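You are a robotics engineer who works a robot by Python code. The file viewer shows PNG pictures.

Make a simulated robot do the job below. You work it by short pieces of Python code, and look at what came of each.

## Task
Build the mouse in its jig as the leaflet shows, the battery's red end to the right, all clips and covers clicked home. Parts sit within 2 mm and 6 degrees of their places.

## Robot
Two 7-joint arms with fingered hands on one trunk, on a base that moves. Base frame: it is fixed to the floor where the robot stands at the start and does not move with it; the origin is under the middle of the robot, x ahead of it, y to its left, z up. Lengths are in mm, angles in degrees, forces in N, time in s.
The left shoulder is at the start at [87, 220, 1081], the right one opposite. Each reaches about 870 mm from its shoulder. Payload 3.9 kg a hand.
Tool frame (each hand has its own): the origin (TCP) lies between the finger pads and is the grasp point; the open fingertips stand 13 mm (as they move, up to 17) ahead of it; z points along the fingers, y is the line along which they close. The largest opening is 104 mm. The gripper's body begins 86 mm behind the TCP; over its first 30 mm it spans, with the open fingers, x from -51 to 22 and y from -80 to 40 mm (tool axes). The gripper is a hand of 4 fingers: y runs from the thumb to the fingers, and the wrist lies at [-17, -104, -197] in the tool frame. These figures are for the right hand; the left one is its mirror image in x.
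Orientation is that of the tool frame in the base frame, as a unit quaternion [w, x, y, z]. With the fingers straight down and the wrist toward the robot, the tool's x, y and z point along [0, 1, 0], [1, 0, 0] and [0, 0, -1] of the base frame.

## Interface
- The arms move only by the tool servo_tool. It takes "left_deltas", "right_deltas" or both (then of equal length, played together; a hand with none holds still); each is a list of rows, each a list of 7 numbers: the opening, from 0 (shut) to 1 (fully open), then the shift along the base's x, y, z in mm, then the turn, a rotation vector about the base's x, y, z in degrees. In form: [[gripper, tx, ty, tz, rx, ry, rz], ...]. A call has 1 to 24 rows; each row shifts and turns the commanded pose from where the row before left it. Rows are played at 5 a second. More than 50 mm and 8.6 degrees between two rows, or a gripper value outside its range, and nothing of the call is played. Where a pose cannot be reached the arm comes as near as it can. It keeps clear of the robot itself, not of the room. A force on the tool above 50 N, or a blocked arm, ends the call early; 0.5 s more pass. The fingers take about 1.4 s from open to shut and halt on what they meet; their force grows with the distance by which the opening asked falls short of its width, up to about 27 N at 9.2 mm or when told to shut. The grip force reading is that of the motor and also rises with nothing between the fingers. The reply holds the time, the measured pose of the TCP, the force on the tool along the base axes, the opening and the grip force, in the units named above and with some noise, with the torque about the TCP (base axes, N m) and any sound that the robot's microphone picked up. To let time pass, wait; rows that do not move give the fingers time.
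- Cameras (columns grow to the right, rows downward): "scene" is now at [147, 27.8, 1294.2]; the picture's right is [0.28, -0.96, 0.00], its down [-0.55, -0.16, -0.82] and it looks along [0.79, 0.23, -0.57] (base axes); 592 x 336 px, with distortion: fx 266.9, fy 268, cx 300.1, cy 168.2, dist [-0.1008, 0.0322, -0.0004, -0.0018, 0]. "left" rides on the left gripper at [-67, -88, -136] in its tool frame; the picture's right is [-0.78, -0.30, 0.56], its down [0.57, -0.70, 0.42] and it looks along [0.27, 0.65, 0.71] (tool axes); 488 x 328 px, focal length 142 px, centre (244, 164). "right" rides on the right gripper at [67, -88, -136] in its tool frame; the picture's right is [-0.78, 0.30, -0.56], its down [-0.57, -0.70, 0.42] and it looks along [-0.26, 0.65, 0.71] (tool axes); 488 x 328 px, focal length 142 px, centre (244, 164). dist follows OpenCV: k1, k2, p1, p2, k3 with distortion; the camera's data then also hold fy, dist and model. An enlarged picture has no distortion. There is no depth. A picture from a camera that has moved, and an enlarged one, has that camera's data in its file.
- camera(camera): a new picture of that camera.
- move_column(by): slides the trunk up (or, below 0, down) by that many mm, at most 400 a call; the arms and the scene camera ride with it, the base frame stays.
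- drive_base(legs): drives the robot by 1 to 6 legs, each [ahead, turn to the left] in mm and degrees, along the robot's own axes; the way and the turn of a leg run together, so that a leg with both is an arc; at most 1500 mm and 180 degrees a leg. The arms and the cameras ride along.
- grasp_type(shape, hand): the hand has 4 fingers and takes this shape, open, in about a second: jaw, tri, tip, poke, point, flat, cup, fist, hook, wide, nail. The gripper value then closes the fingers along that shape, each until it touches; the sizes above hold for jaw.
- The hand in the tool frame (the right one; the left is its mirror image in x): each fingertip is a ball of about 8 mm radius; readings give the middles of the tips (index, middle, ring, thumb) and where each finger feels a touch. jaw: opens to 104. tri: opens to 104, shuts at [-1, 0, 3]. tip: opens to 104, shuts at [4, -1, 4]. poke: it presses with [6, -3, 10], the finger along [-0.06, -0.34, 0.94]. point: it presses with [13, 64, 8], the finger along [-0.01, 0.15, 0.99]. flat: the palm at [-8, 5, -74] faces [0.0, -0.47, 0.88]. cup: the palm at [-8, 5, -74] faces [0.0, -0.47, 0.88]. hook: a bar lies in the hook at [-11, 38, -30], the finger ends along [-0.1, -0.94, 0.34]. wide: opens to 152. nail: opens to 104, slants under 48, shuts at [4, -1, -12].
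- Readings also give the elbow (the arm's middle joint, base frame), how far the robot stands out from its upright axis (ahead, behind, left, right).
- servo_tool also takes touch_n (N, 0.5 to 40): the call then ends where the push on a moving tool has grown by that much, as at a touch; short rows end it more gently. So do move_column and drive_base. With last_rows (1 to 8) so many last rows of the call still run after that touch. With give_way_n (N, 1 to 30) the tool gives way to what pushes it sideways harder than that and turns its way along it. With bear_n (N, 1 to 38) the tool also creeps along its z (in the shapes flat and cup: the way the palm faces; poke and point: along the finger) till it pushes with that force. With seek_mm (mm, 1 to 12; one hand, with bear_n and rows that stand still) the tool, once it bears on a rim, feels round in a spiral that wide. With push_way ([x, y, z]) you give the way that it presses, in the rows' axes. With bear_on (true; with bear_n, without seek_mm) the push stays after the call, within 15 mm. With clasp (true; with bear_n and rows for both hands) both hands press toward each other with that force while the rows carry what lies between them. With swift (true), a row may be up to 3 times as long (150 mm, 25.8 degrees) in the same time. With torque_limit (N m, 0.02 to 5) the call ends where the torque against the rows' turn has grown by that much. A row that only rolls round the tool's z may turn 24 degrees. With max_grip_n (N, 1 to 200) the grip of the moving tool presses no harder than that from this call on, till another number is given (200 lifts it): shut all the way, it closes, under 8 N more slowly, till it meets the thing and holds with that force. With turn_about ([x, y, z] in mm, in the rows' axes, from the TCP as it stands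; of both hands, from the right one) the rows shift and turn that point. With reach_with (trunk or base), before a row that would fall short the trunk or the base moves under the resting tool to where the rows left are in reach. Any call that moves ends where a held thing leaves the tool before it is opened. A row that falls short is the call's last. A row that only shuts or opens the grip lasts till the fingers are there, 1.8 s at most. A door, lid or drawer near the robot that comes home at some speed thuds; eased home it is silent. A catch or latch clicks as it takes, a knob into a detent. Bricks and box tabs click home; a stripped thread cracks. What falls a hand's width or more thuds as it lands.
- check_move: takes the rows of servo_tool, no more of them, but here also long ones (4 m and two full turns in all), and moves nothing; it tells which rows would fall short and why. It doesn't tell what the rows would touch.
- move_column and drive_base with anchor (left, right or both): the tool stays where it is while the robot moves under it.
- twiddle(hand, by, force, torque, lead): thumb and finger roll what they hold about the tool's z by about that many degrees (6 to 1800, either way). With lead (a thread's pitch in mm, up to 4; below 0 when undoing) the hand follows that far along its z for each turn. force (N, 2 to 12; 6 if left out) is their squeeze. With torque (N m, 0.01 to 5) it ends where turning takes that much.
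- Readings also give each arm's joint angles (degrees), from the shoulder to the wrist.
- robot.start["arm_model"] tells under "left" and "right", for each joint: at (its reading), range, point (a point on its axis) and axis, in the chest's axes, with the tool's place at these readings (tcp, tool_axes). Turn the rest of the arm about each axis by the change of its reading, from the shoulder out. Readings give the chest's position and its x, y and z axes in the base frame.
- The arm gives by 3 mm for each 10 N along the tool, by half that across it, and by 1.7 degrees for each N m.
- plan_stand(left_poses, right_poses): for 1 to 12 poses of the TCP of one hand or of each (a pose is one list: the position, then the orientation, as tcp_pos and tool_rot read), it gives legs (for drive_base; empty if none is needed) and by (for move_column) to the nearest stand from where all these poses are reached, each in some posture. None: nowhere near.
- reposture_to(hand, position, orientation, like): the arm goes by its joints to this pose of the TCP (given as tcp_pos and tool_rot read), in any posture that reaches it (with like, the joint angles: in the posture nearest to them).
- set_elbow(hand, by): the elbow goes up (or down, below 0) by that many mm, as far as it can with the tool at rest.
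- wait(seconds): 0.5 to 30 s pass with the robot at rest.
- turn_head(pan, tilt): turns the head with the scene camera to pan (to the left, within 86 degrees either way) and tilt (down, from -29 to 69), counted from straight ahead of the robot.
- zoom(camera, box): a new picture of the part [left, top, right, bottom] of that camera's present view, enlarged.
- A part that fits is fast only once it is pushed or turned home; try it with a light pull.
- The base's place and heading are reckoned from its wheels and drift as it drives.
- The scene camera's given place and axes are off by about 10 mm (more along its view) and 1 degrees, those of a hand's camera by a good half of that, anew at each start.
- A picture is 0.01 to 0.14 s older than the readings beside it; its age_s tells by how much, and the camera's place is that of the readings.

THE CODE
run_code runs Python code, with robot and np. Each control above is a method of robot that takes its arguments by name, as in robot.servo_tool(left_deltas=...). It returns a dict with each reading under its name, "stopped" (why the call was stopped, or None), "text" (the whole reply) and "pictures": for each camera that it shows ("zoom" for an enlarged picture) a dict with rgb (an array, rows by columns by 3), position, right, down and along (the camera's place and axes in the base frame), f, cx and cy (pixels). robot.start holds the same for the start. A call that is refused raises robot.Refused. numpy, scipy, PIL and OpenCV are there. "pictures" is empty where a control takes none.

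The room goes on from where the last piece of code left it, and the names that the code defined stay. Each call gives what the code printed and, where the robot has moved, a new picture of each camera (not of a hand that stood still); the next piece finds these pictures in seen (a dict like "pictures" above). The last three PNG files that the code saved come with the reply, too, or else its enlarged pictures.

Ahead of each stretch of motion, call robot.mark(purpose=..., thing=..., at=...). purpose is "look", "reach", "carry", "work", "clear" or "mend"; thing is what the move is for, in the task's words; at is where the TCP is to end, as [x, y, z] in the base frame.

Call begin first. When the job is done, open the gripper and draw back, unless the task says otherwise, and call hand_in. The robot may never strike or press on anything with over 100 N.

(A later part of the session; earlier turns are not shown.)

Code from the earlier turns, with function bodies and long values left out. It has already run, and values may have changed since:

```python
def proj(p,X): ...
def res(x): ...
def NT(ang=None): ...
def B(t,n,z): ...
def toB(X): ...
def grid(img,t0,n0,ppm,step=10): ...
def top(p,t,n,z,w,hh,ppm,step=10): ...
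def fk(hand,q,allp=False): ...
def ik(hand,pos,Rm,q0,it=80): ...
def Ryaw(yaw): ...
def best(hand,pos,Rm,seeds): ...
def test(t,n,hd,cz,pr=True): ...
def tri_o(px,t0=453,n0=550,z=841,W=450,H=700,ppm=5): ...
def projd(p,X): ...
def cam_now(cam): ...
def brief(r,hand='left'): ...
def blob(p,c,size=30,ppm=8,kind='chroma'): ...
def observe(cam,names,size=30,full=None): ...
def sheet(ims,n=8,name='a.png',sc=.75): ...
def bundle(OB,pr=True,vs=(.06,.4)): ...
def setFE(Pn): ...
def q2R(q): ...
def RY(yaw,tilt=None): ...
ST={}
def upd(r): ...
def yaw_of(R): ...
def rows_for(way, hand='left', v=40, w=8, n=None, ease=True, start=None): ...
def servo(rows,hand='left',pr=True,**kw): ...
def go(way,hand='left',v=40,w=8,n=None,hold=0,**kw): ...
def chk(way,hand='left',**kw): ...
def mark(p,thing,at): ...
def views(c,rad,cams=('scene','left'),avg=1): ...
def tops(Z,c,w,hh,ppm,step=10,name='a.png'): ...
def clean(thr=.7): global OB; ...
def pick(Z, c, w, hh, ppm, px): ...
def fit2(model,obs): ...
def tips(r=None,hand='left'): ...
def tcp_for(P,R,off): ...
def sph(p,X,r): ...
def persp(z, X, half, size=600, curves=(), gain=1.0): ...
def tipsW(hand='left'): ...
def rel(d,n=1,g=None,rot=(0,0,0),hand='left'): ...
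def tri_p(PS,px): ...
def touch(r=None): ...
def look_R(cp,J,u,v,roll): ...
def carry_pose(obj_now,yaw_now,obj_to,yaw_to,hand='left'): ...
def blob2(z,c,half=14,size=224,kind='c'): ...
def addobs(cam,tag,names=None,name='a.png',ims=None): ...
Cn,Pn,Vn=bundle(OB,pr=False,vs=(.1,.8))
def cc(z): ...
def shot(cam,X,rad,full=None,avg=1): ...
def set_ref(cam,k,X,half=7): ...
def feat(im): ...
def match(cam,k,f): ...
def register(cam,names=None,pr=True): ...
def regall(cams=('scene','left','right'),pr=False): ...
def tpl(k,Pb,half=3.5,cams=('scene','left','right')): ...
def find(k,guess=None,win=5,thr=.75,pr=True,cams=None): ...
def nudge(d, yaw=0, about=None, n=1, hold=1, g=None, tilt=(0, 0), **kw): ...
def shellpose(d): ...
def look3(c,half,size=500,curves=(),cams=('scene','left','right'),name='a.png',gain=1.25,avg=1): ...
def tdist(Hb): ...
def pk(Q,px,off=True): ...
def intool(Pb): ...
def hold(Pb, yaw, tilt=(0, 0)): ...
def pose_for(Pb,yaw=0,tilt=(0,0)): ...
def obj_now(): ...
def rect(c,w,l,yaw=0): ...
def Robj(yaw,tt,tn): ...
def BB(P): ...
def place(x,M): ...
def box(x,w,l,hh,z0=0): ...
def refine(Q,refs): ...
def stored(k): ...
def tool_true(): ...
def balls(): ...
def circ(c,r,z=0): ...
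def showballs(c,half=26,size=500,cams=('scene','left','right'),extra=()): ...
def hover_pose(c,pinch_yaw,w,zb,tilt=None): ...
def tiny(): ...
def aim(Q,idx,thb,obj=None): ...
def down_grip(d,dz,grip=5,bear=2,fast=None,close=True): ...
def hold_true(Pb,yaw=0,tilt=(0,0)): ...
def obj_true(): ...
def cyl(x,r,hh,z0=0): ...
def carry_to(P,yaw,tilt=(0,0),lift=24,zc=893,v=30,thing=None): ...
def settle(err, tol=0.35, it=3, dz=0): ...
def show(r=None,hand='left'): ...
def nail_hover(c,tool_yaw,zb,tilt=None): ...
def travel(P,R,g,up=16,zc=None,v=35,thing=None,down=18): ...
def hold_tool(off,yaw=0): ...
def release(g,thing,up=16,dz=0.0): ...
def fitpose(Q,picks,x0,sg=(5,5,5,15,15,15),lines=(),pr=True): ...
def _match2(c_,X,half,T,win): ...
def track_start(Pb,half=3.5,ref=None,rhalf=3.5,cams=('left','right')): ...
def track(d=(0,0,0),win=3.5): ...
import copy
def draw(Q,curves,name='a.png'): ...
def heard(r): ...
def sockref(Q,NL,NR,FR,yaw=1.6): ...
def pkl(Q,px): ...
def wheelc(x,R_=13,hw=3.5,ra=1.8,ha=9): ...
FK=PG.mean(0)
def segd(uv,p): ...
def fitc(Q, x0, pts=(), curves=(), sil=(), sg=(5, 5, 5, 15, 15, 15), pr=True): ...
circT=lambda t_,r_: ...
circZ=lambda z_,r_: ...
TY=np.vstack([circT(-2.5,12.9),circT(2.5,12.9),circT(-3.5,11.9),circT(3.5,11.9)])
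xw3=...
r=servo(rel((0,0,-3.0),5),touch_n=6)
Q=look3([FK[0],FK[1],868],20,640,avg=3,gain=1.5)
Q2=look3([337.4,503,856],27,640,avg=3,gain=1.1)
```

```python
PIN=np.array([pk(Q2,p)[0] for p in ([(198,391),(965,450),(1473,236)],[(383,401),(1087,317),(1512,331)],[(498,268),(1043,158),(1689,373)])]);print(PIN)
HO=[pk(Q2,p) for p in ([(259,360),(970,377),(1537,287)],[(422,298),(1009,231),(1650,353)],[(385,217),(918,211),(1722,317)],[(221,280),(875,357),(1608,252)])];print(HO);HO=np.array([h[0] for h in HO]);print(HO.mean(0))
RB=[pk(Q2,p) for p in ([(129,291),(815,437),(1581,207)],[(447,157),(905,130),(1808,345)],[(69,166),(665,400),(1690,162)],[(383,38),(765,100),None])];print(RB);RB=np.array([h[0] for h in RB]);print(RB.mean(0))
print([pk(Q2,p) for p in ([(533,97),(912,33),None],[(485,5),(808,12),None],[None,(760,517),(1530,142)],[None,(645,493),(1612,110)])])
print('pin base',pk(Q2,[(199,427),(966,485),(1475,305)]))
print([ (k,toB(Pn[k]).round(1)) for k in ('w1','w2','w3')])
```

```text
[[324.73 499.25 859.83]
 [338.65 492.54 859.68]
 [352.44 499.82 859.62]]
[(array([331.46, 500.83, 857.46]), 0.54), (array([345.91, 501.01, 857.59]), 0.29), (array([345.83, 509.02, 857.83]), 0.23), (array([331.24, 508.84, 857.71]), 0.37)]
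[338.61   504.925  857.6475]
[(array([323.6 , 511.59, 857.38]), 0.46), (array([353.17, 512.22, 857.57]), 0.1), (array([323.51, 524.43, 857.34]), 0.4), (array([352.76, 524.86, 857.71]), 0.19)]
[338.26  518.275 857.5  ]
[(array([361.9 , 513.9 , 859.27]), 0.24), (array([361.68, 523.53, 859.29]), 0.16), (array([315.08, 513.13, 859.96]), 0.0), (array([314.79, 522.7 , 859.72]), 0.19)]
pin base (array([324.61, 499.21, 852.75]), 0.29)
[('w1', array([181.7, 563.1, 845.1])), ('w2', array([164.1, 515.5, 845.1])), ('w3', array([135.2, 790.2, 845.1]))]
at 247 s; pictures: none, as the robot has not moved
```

```python
mark('work','wheel',ST['left'][0]+B(-1.2,0,.5))
r=servo(rel((-1.3,0,.6),1),pr=False)
r=release(.16,'wheel')
W1=np.array([181.7,563.1,841.1]);W2=np.array([164.1,515.5,841.1]);W3=np.array([135.2,790.2,841.1])
P,R=nail_hover(W1,-58,867.5)
r=travel(P,R,.16,up=20,thing='brass weight',zc=896);tips();touch()
register('scene');register('right');register('left',['w1','w2','tFR','tNR','jNL','jFL','jNR'])
Q=look3(W1+[0,0,15],28,520,avg=2)
Q2=look3([337,574.5,866],18,640,avg=3,name='b.png',gain=1.4)
```

```text
t249.2 tcp [340.4 578.9 863.2] yaw -69.4 tilt [ 3.1 -0.2] F [ 0.3  0.2 -0.7] w 18.6 g 0.1 cz 1270.2  
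t251.1 tcp [181.4 568.8 851.9] yaw -58.1 tilt [-0.1  0.2] F [ 0.4  0.  -0.7] w 17.2 g 0.1 cz 1270.2  
tool idx [ -8.7  15.2 -11.8] thb [  0.1 -16.9 -12.7] | idx [199.  569.4 863.7] thb [167.1 559.9 864.6] mid [183.01 564.68 864.13] pinch yaw -73.4
[]
scene ['jNL', 'jNR'] max res 0.02 d [-0.   -0.   -0.    0.01  0.08  0.  ]
right ['jNL', 'jNR', 'jFR'] max res 0.05 d [-0.01 -0.03  0.    0.06  0.12  0.03]
left ['w1', 'w2', 'jNL', 'jFL'] max res 0.31 d [-0.06  0.09  0.06 -0.66 -0.69  0.13]
at 251 s; pictures: scene, left, a.png, b.png
```

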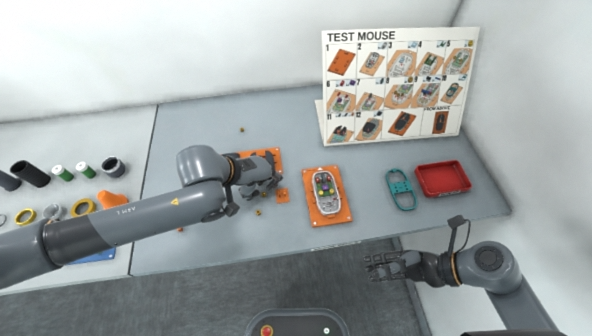

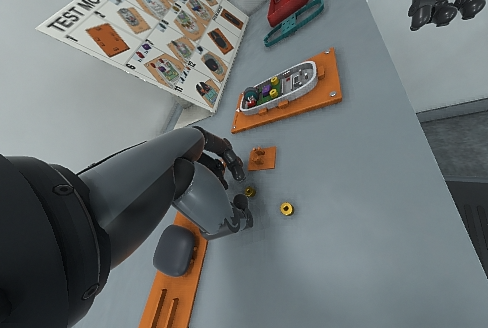

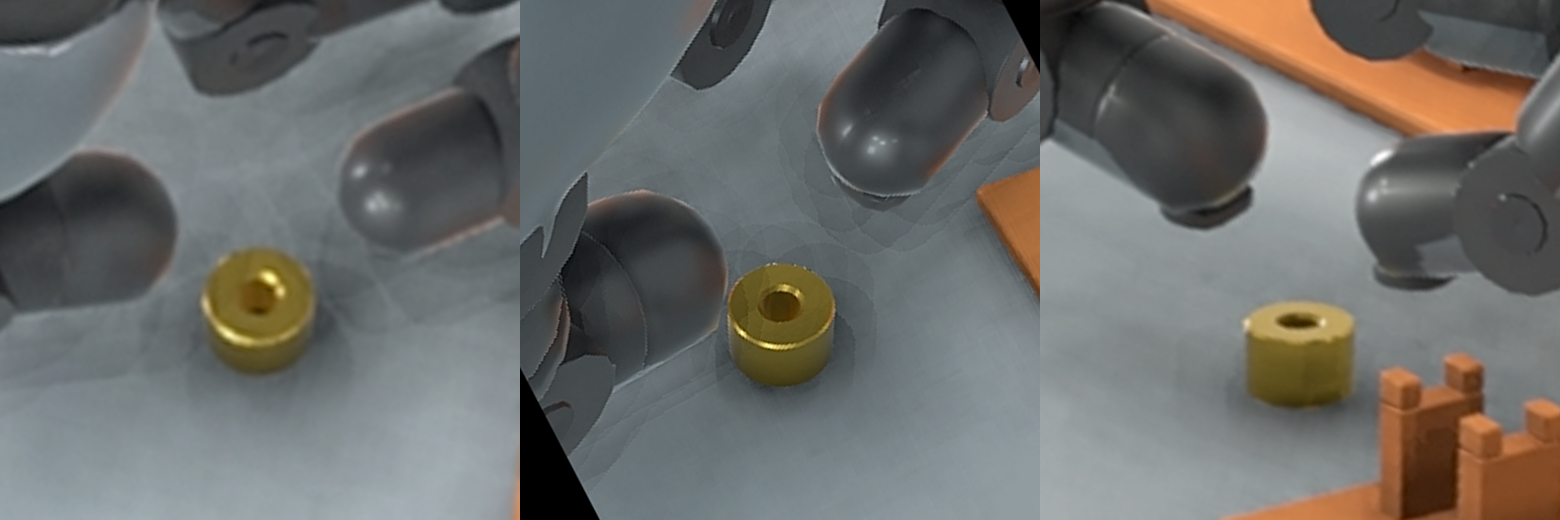

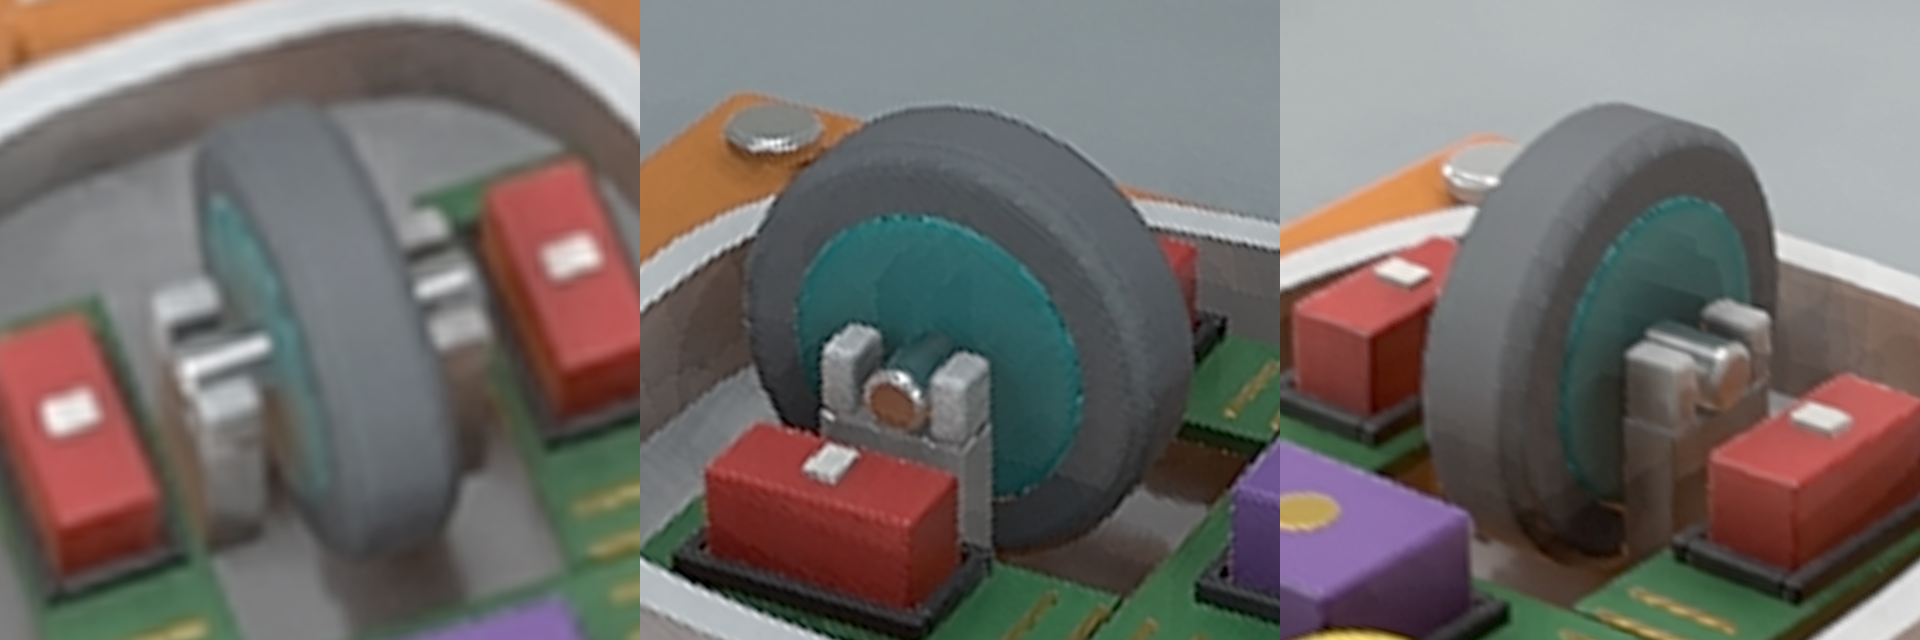

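```python
xw4=fitpose(Q2,[((-9,0,0),[(180,364),(894,400),None]),((9,0,0),[(472,277),None,(1732,375)])],list(FK)+[1,0,0],sg=(5,5,5,5,.1,1));print(xw4[:3]-FK)
m,O=aim(Q,[(405,183),(882,131),(1422,207)],[(102,227),(647,272),(1193,131)],[(259,295),(781,303),(1300,321)])
```

```text
pose [337.35 574.36 865.4    2.51  -0.     0.19] sd [0.1  0.11 0.12 0.79 0.1  0.66] maxres 0.62
[ 0.33325587 -0.1983522  -1.97143757]
idx [196.21 569.16 865.17] 0.52 thb [165.57 559.07 866.8 ] 0.25 mid [180.89 564.12 865.98] yaw -71.8 gap 17.6 | vs reading [-2.1 -0.6  1.9] true tool [ -7.5  12.2 -12.9] [  0.1 -19.2 -14.5]
obj [181.7  562.83 848.95] 0.28 to go [  0.81  -1.28 -17.03]
at 251 s; pictures: none, as the robot has not moved
```

```python
mark('reach','brass weight',ST['left'][0]+B(1.5,-1,-11))
r=servo(rel((1.6,-1.0,-5),2)+rel((0,0,-6),3)+rel((0,0,0),1),touch_n=2);touch()
register('left',['w2','tFR','tNR','jNL','jFL','jNR'],pr=False)
Q=look3(W1+[0,0,10],24,520,avg=2)
```

```text
t252.5 tcp [182.7 567.2 843.4] yaw -58.1 tilt [-0.1  0.2] F [-0.1 -0.3  0.1] w 17.2 g 0.1 cz 1270.2  
[]
at 253 s; pictures: scene, left, a.png
```

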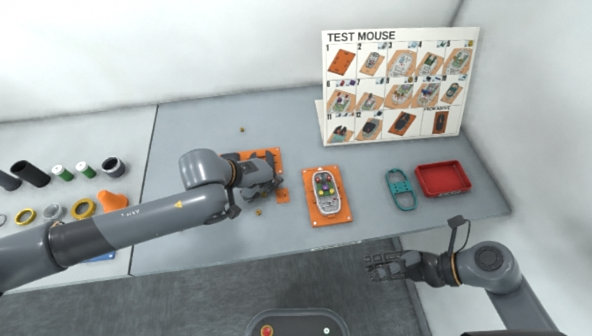

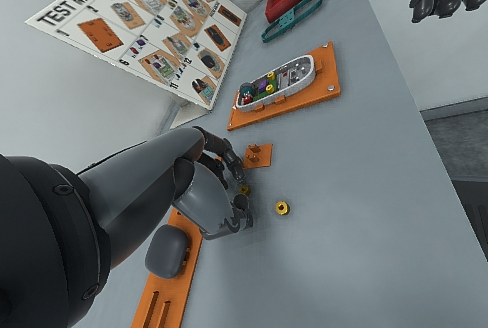

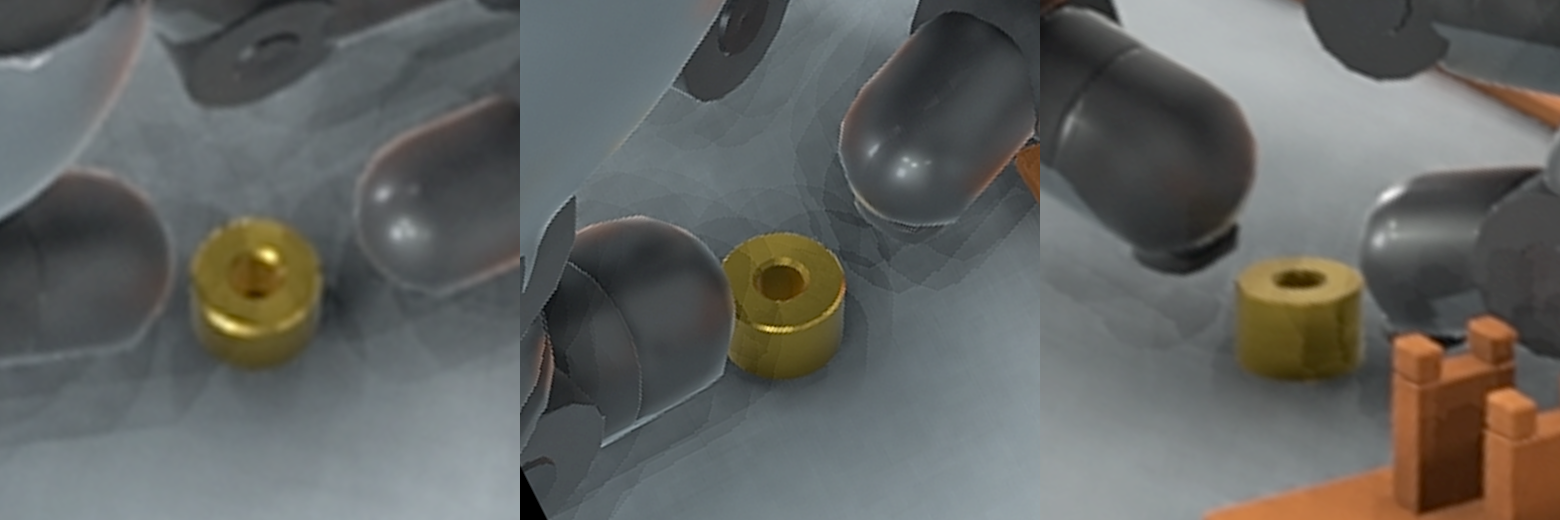

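```python
m,O=aim(Q,[(432,212),(915,151),(1438,252)],[(86,258),(641,311),(1170,162)],[(257,272),(781,281),(1299,278)])
```

```text
idx [197.13 567.74 855.65] 0.46 thb [166.51 557.98 856.97] 0.28 mid [181.82 562.86 856.31] yaw -72.3 gap 17.5 | vs reading [-2.4 -0.2  0.7] true tool [ -7.2  11.7 -13.8] [  0.7 -19.5 -15.1]
obj [181.53 562.79 849.09] 0.42 to go [-0.29 -0.07 -7.22]
at 253 s; pictures: none, as the robot has not moved
```

```python
r=servo(rel((.3,0,-1.6),1)+rel((0,0,0),1,g=0.0)+rel((0,0,0),1,g=0.0),max_grip_n=5);tips();touch()
register('left',['w2','tFR','tNR','jNL','jFL','jNR'],pr=False)
Q=look3(W1+[0,0,10],24,520,avg=2)
```

```text
t254.2 tcp [182.4 567.5 841.5] yaw -58.1 tilt [-0.1  0.2] F [ 0.3 -0.9  0.2] w 4.9 g 4.8 cz 1270.2  
tool idx [ -8.    8.3 -12. ] thb [ -0.4 -12.9 -12.9] | idx [193.7 565.  853.5] thb [171.7 560.3 854.4] mid [182.7  562.67 853.93] pinch yaw -77.8
['left_mean force: [0.01, 0.16, 0.32]', 'left_touch: [[-3.5, 3.3, -5.3], -, -, [-0.3, -7.7, -5.3]]']
at 254 s; pictures: scene, left, a.png
```

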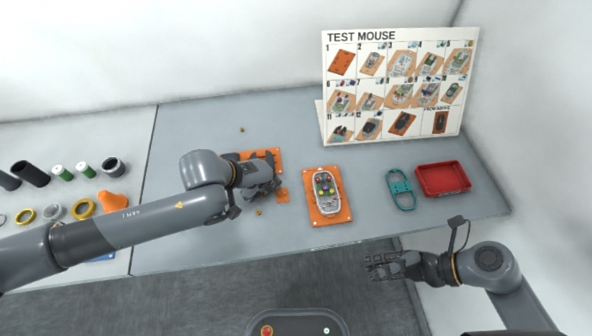

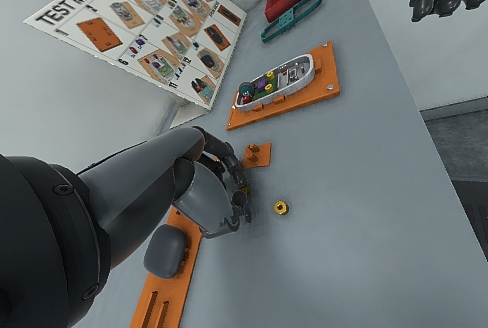

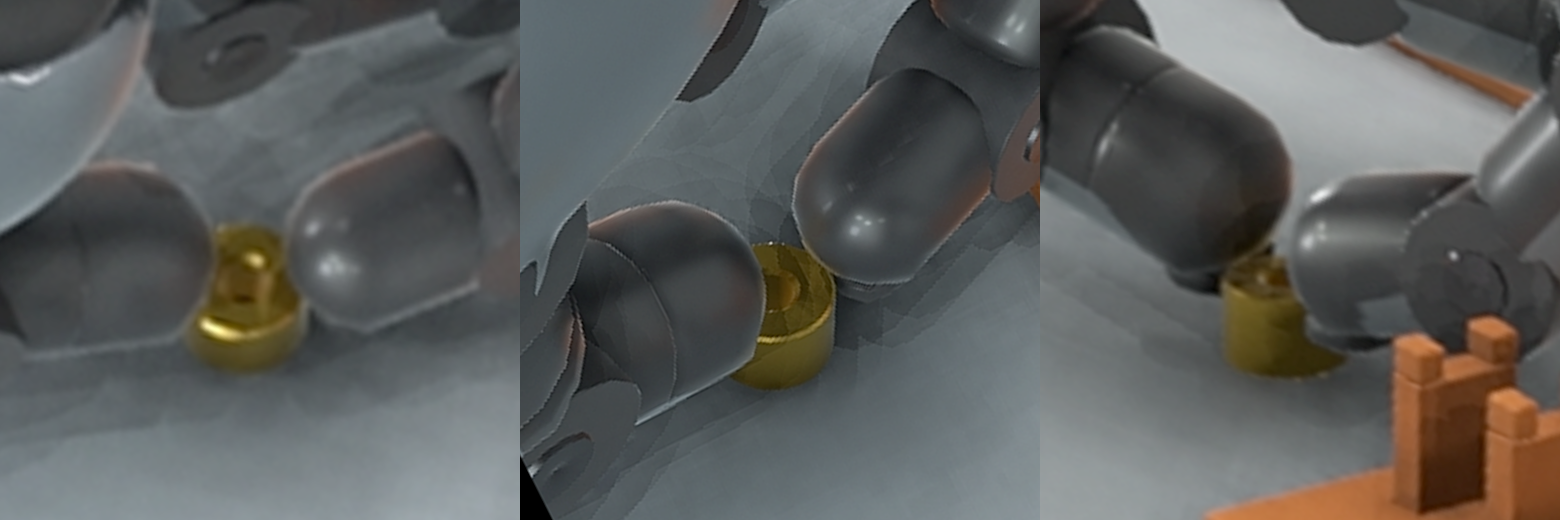

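```python
hold_tool((-3.0,-2.5,0.2),0)
r=carry_to(PIN[2]+[0,0,9],-14,lift=21,zc=880,thing='brass weight');tips()
regall()
Q=look3(PIN[2]+[0,0,8],16,640,avg=3,gain=1.3)
```

```text
['left_touch: [[-3.5, 2.3, -5.4], -, -, [-0.8, -8.0, -4.2]]']
t257.1 tcp [354.2 502.4 868.4] yaw -72.1 tilt [0. 0.] F [ 0.2  0.9 -0.2] w 4.7 g 4.9 cz 1269.5  
['left_touch: [[-2.7, 2.5, -4.2], -, -, [-0.9, -6.4, -5.4]]']
tool idx [ -8.    8.3 -12. ] thb [ -0.4 -12.9 -12.9] | idx [364.5 497.3 880.4] thb [342.  498.  881.3] mid [353.29 497.69 880.85] pinch yaw -91.8
at 257 s; pictures: scene, left, a.png
```

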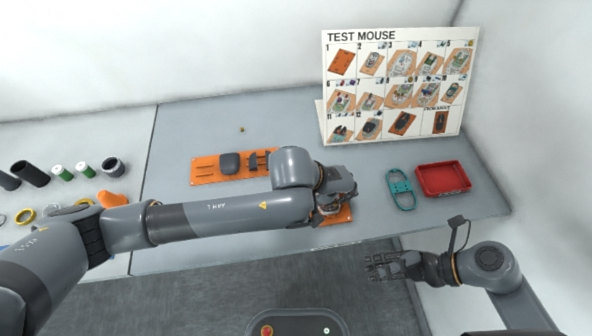

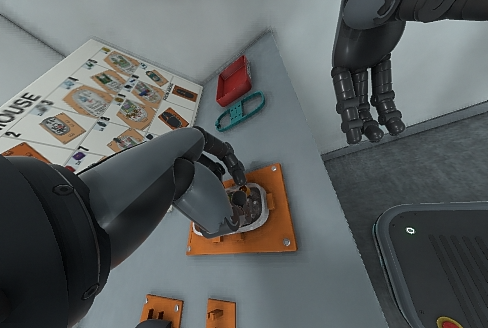

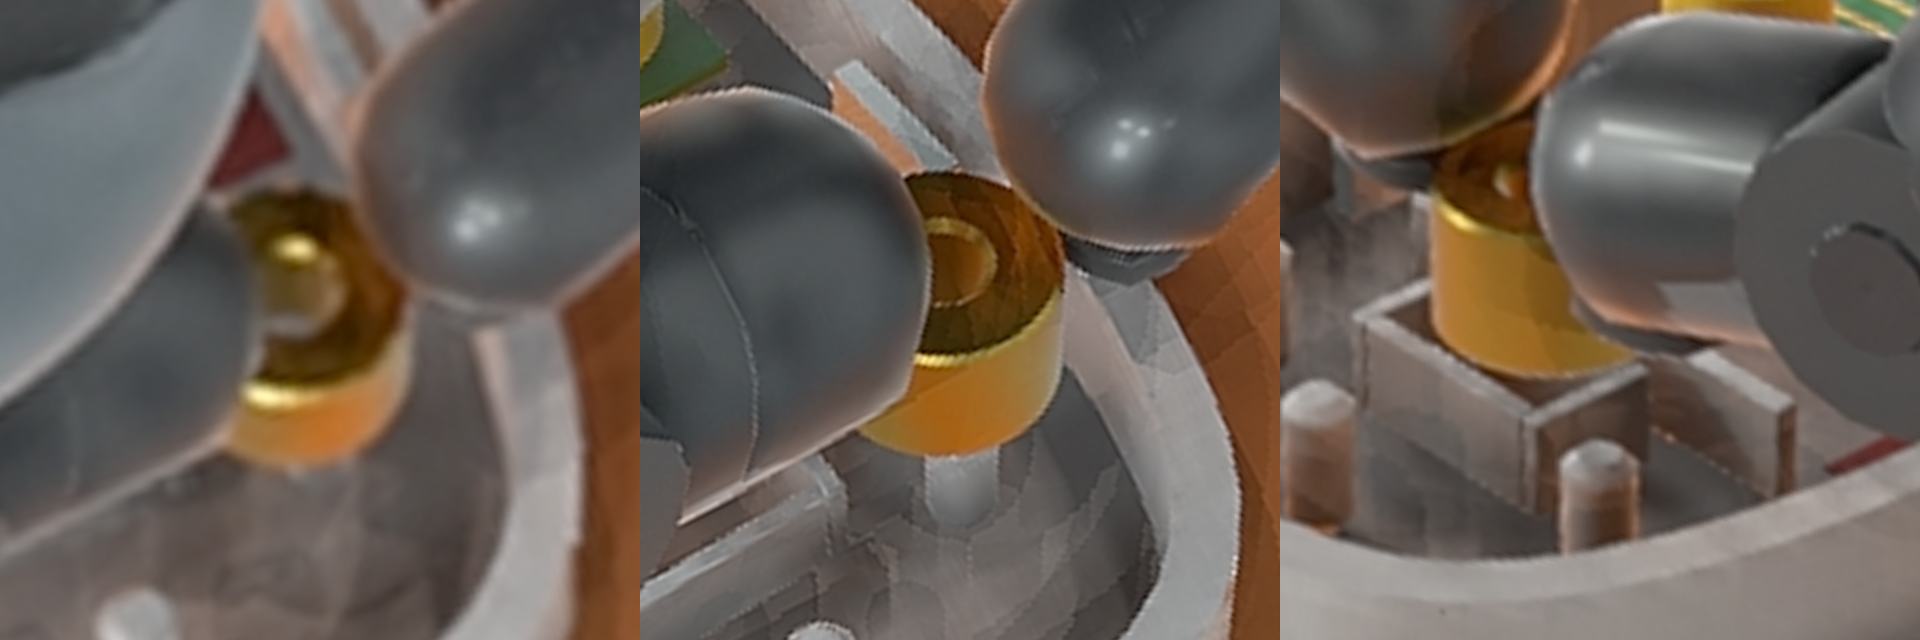

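```python
Q0=copy.deepcopy(Q)
for i,q in enumerate(Q): print(i,[(proj(q,B(*P))+[i*640,0]).round().tolist() for P in (PIN[1],PIN[2],PIN[2]-[0,0,7.6],HO[1])])
WT=np.vstack([circZ(.6,6),circZ(7.4,6),circZ(0,5.4),circZ(8,5.4)])
refine(Q,[(PIN[1],[(137,611),None,(1320,391)]),(PIN[2],[None,None,(1600,451)])])
xq=fitc(Q,list(PIN[2]+[0,0,9])+[0,0,0],pts=[((0,0,8),[(295,284),(948,260),None])],
 curves=[(circZ(7.7,5.7),[(250,396),(330,385),(395,325),(925,362),(1000,350),(1050,292),(1445,208),(1500,232)])],
 sil=[(WT,[(230,447),(300,466),(370,437),(410,340),(310,185),(865,430),(950,456),(1020,432),(1062,330),(960,171),(1433,260),(1440,338),(1480,365),(1545,377),(1625,362)])],sg=(5,5,5,.01,15,15))
print(xq[:3]-PIN[2])
draw(Q,cyl(xq,6,6.8,.6)+[place(xq,circZ(8,2.4))]+[(c,(255,255,0)) for c in cyl(list(PIN[2])+[0,0,0],1.85,6.7,-7.7)])
```

```text
0 [[138.0, 616.0], [320.0, 390.0], [320.0, 455.0], [194.0, 440.0]]
1 [[820.0, 642.0], [960.0, 416.0], [960.0, 502.0], [844.0, 484.0]]
2 [[1319.0, 394.0], [1600.0, 454.0], [1600.0, 577.0], [1535.0, 427.0]]
view 0 [[-0.04, -0.27]]
view 2 [[0.06, -0.14], [0.0, -0.15]]
pose [350.43 498.4  867.02  -0.    -0.8   -1.64] sd [0.12 0.1  0.09 0.01 0.73 1.03] res [-0.2, 0.2, -0.5, 0.1, 0.4, -0.1, -0.2, 0.1, 0.2, -0.1, -0.1, -0.2, -0.1, -0.2, 0.0, 0.2, -0.0, 0.1, -0.1, -0.0, 0.1, -0.3, 0.1, -0.1, -0.1, -0.1, -0.0]
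[-2.00881926 -1.42002838  7.40489367]
at 257 s; pictures: a.png
```

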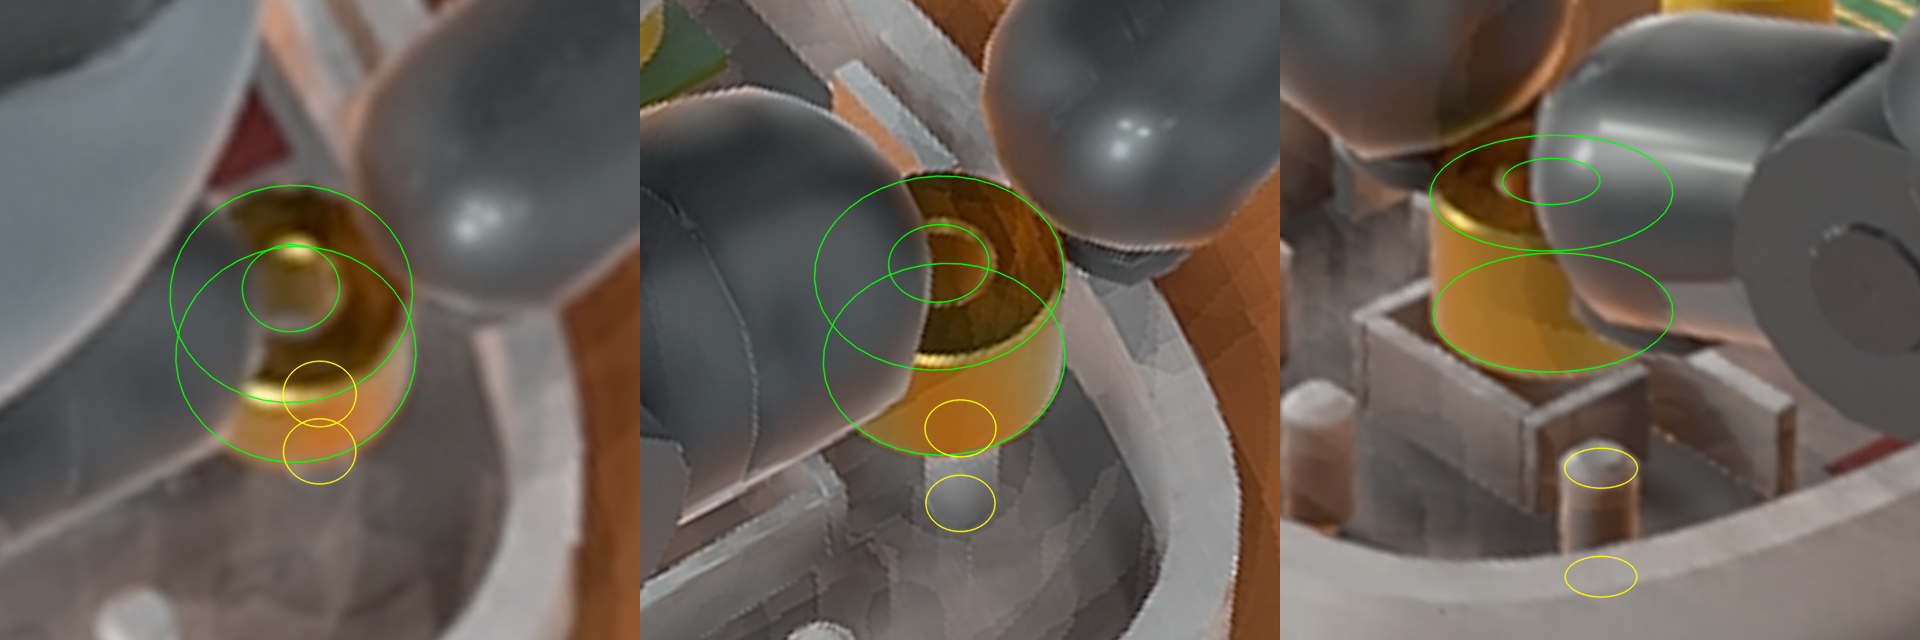

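```python
e=xq[:3]-PIN[2]
track_start(xq[:3]+[0,0,6],half=4,cams=('scene','left','right'))
mark('carry','brass weight',ST['left'][0]+B(-e[0],-e[1],-e[2]-3.5))
dd=np.array([-e[0],-e[1],1.5-e[2]])
r=nudge(dd,n=2)
d=track(dd);print(d,e+d)
Q=look3(PIN[2]+[0,0,5],16,520,avg=2,gain=1.3)
```

```text
t257.8 tcp [354.5 503.3 861.5] yaw -72.1 tilt [0. 0.] F [-0.3 -0.9  0.4] w 4.7 g 4.9 cz 1269.5  
   asked [ 2.01  1.42 -5.9 ] read [ 0.34  0.88 -6.9 ]
   track [0.96, 0.98, 0.98] e 0.09 [ 0.88454032  1.06660843 -7.24998556] [-1.12427894 -0.35341995  0.15490811]
at 258 s; pictures: scene, left, a.png
```

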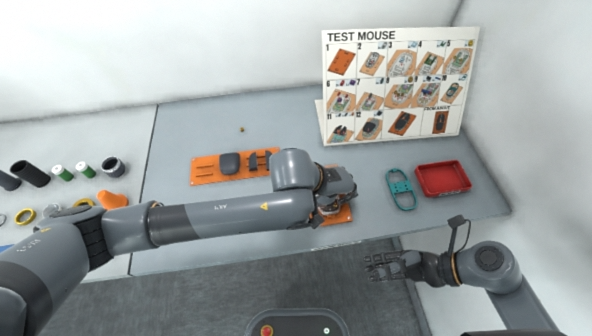

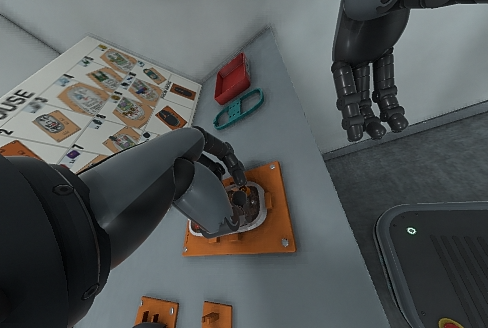

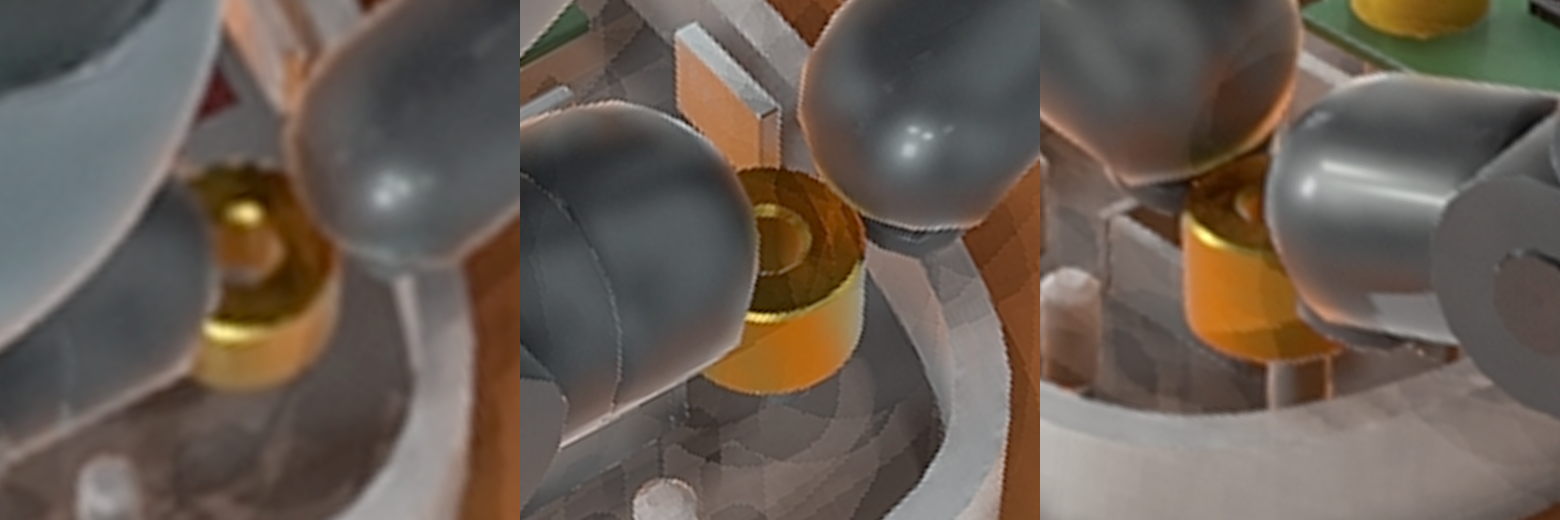

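```python
r=servo(rel((1.15,.35,0),1)+rel((0,0,0),1)+rel((0,0,-3.4),5)+rel((0,0,0),1),touch_n=2);touch()
d=track((1.1,.35,-3));print(d,e+d)
Q=look3(PIN[2]+[0,0,3],16,520,avg=2,gain=1.3)
```

```text
t259.6 tcp [357.  504.4 859.7] yaw -72.1 tilt [0.1 0.1] F [-1.1  0.   0.5] w 4.7 g 5.2 cz 1269.5  
['left_touch: [[-2.6, 2.7, -5.0], -, -, [-0.4, -7.8, -4.9]]']
   track [0.93, 0.97, 0.97] e 0.08 [ 3.22789347  2.23493328 -9.01426554] [ 1.21907421  0.8149049  -1.60937187]
at 260 s; pictures: scene, a.png
```

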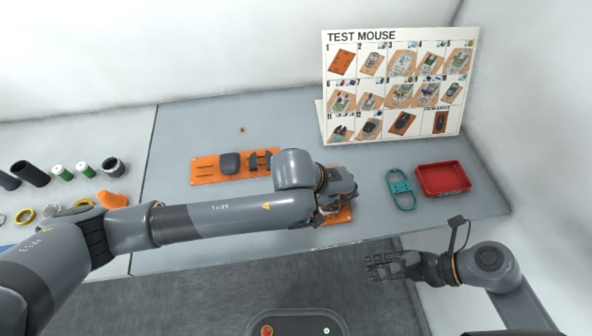

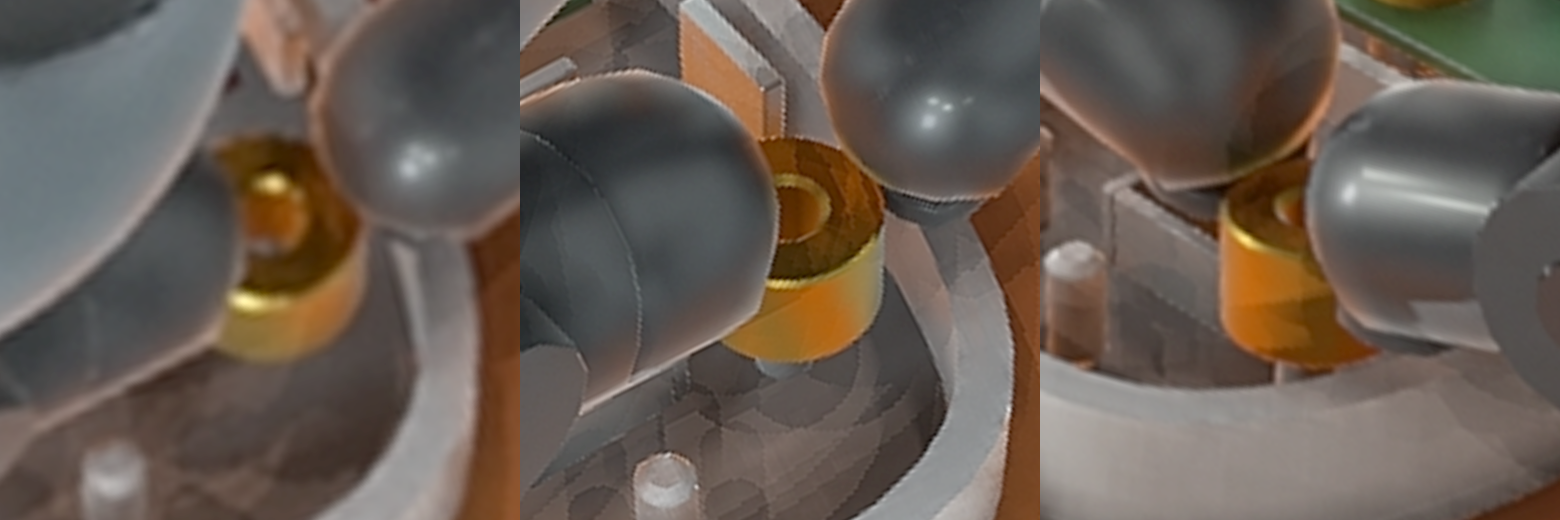

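```python
r=servo(rel((-.6,-.3,-2.2),3)+rel((0,0,0),1),touch_n=2);touch()
d=track((-.5,-.3,-2));print(d,e+d)
Q=look3(PIN[2]+[0,0,3],16,520,avg=2,gain=1.3)
```

```text
t260.8 tcp [355.8 504.6 857.7] yaw -71.8 tilt [0.1 0.1] F [ 0.1 -0.5  1.3] w 4.1 g 4.8 cz 1269.5  
['left_touch: [[-3.8, 2.8, -4.5], -, -, [-0.8, -7.2, -5.3]]']
   track [0.87, 0.97, 0.95] e 0.18 [  1.75109916   1.81946063 -11.69994471] [-0.2577201   0.39943225 -4.29505104]
at 261 s; pictures: scene, a.png
```

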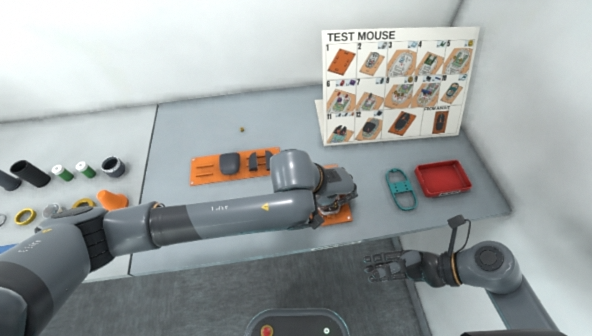

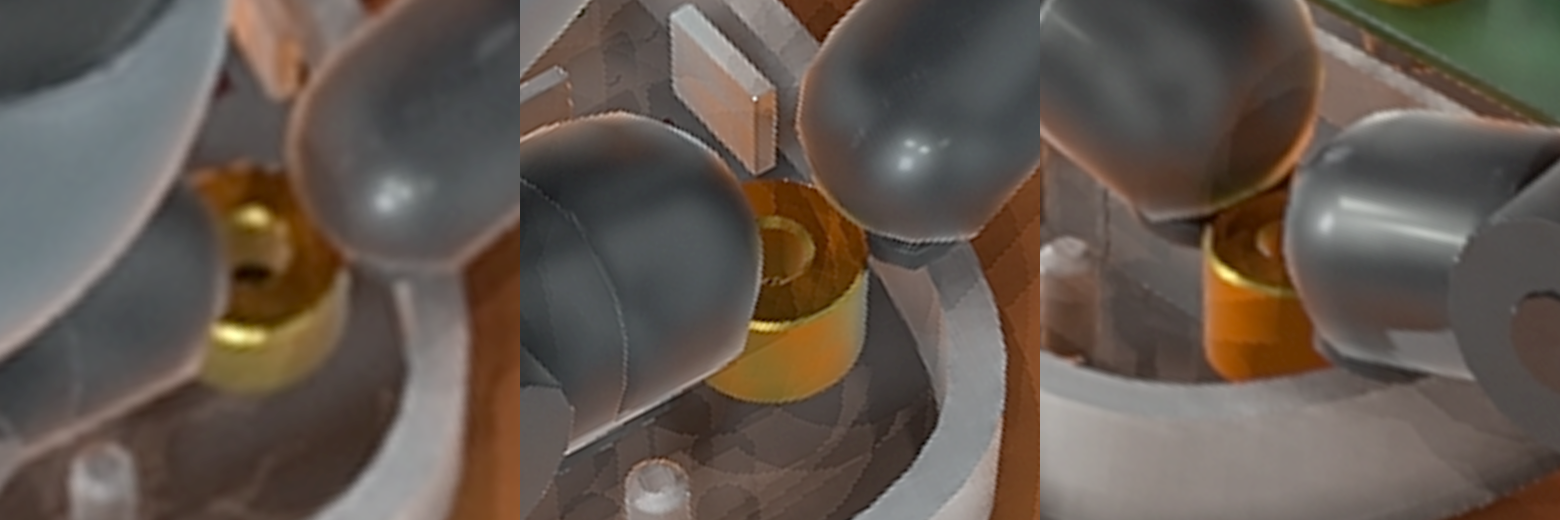

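```python
r=release(.16,'brass weight',dz=.8)
P,R=nail_hover(W2,-72,867.0)
r=travel(P,R,.16,up=12,thing='brass weight',zc=882);tips();touch()
register('scene',pr=False);register('right',pr=False);register('left',['w2','tFR','tNR','jNL','jFL','jNR'])
Q=look3(W2+[0,0,15],28,520,avg=2)
Q2=look3([338.4,499,856],24,520,avg=2,name='b.png',gain=1.1)
```

```text
t262.2 tcp [355.9 504.8 857.8] yaw -71.8 tilt [0.1 0.1] F [-0.7 -1.1 -0.8] w 16.6 g 0.1 cz 1269.5  
t264.4 tcp [166.  516.9 852.3] yaw -71.8 tilt [0.1 0.1] F [-0.1 -0.6  0.2] w 17.2 g 0.2 cz 1269.8  
tool idx [ -9.3  16.2 -11.9] thb [  0.7 -17.1 -12. ] | idx [184.3 513.1 864.2] thb [149.5 512.2 864.3] mid [166.89 512.61 864.25] pinch yaw -88.5
[]
left ['w2', 'jNL'] max res 0.11 d [-0.    0.03  0.32 -0.79  0.23 -0.42]
at 264 s; pictures: scene, left, a.png, b.png
```

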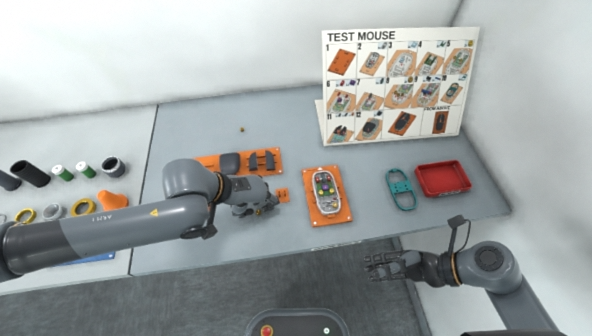

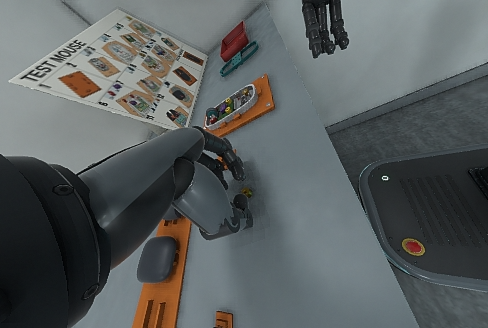

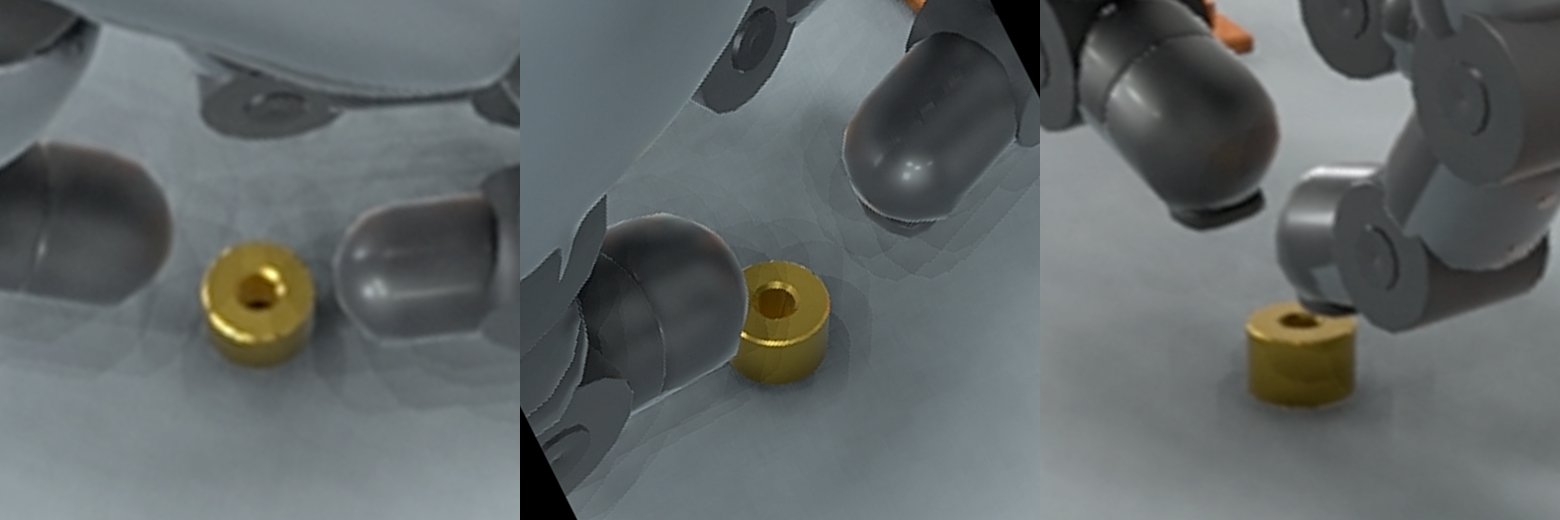

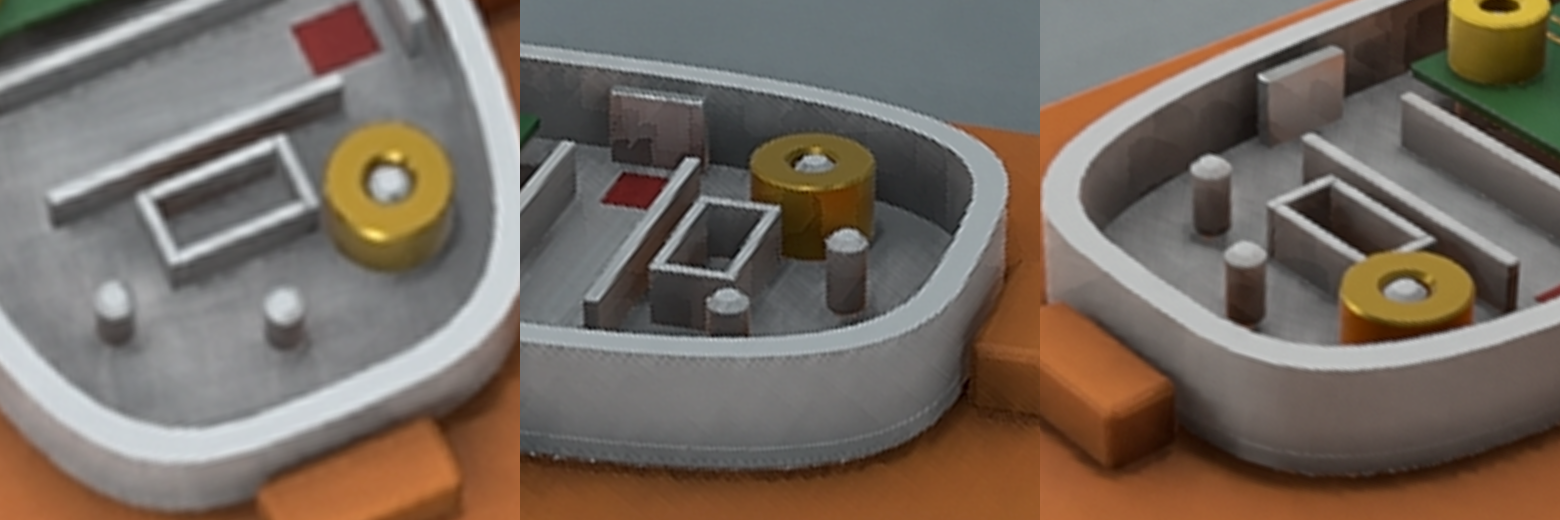

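```python
print([pk(Q2,p) for p in ([(113,296),(727,296),(1210,162)],[(284,300),(847,236),(1245,249)],[(389,178),(812,160),(1407,284)])])
m,O=aim(Q,[(401,273),(910,153),(1342,238)],[(96,226),(665,297),(1203,133)],[(258,289),(777,299),(1300,320)])
dd=O-m+[1.0,0,5.6];print(dd)
mark('reach','brass weight',ST['left'][0]+B(*dd))
r=servo(rel((dd[0],dd[1],-5),2)+rel((0,0,dd[2]+5),3)+rel((0,0,0),1),touch_n=2);touch()
register('left',['tFR','tNR','jNL','jFL','jNR'],pr=False)
Q=look3(W2+[0,0,10],24,520,avg=2)
```

```text
[(array([323.99, 499.51, 859.67]), 0.08), (array([338.16, 492.72, 859.61]), 0.17), (array([352.01, 500.14, 859.77]), 0.15)]
idx [179.85 513.4  864.47] 0.37 thb [147.31 511.32 865.99] 0.18 mid [163.58 512.36 865.23] yaw -86.3 gap 17.9 | vs reading [-3.3 -0.3  1. ] true tool [ -8.2  12.3 -11.5] [ -0.2 -19.3 -13. ]
obj [163.91 515.56 849.1 ] 0.26 to go [  0.33   3.2  -16.13]
[  1.33   3.2  -10.53]
t265.8 tcp [166.9 521.6 842.8] yaw -71.9 tilt [0.1 0.1] F [0.1 0.  0.4] w 17.2 g 0.0 cz 1269.8  
[]
at 266 s; pictures: scene, left, a.png
```

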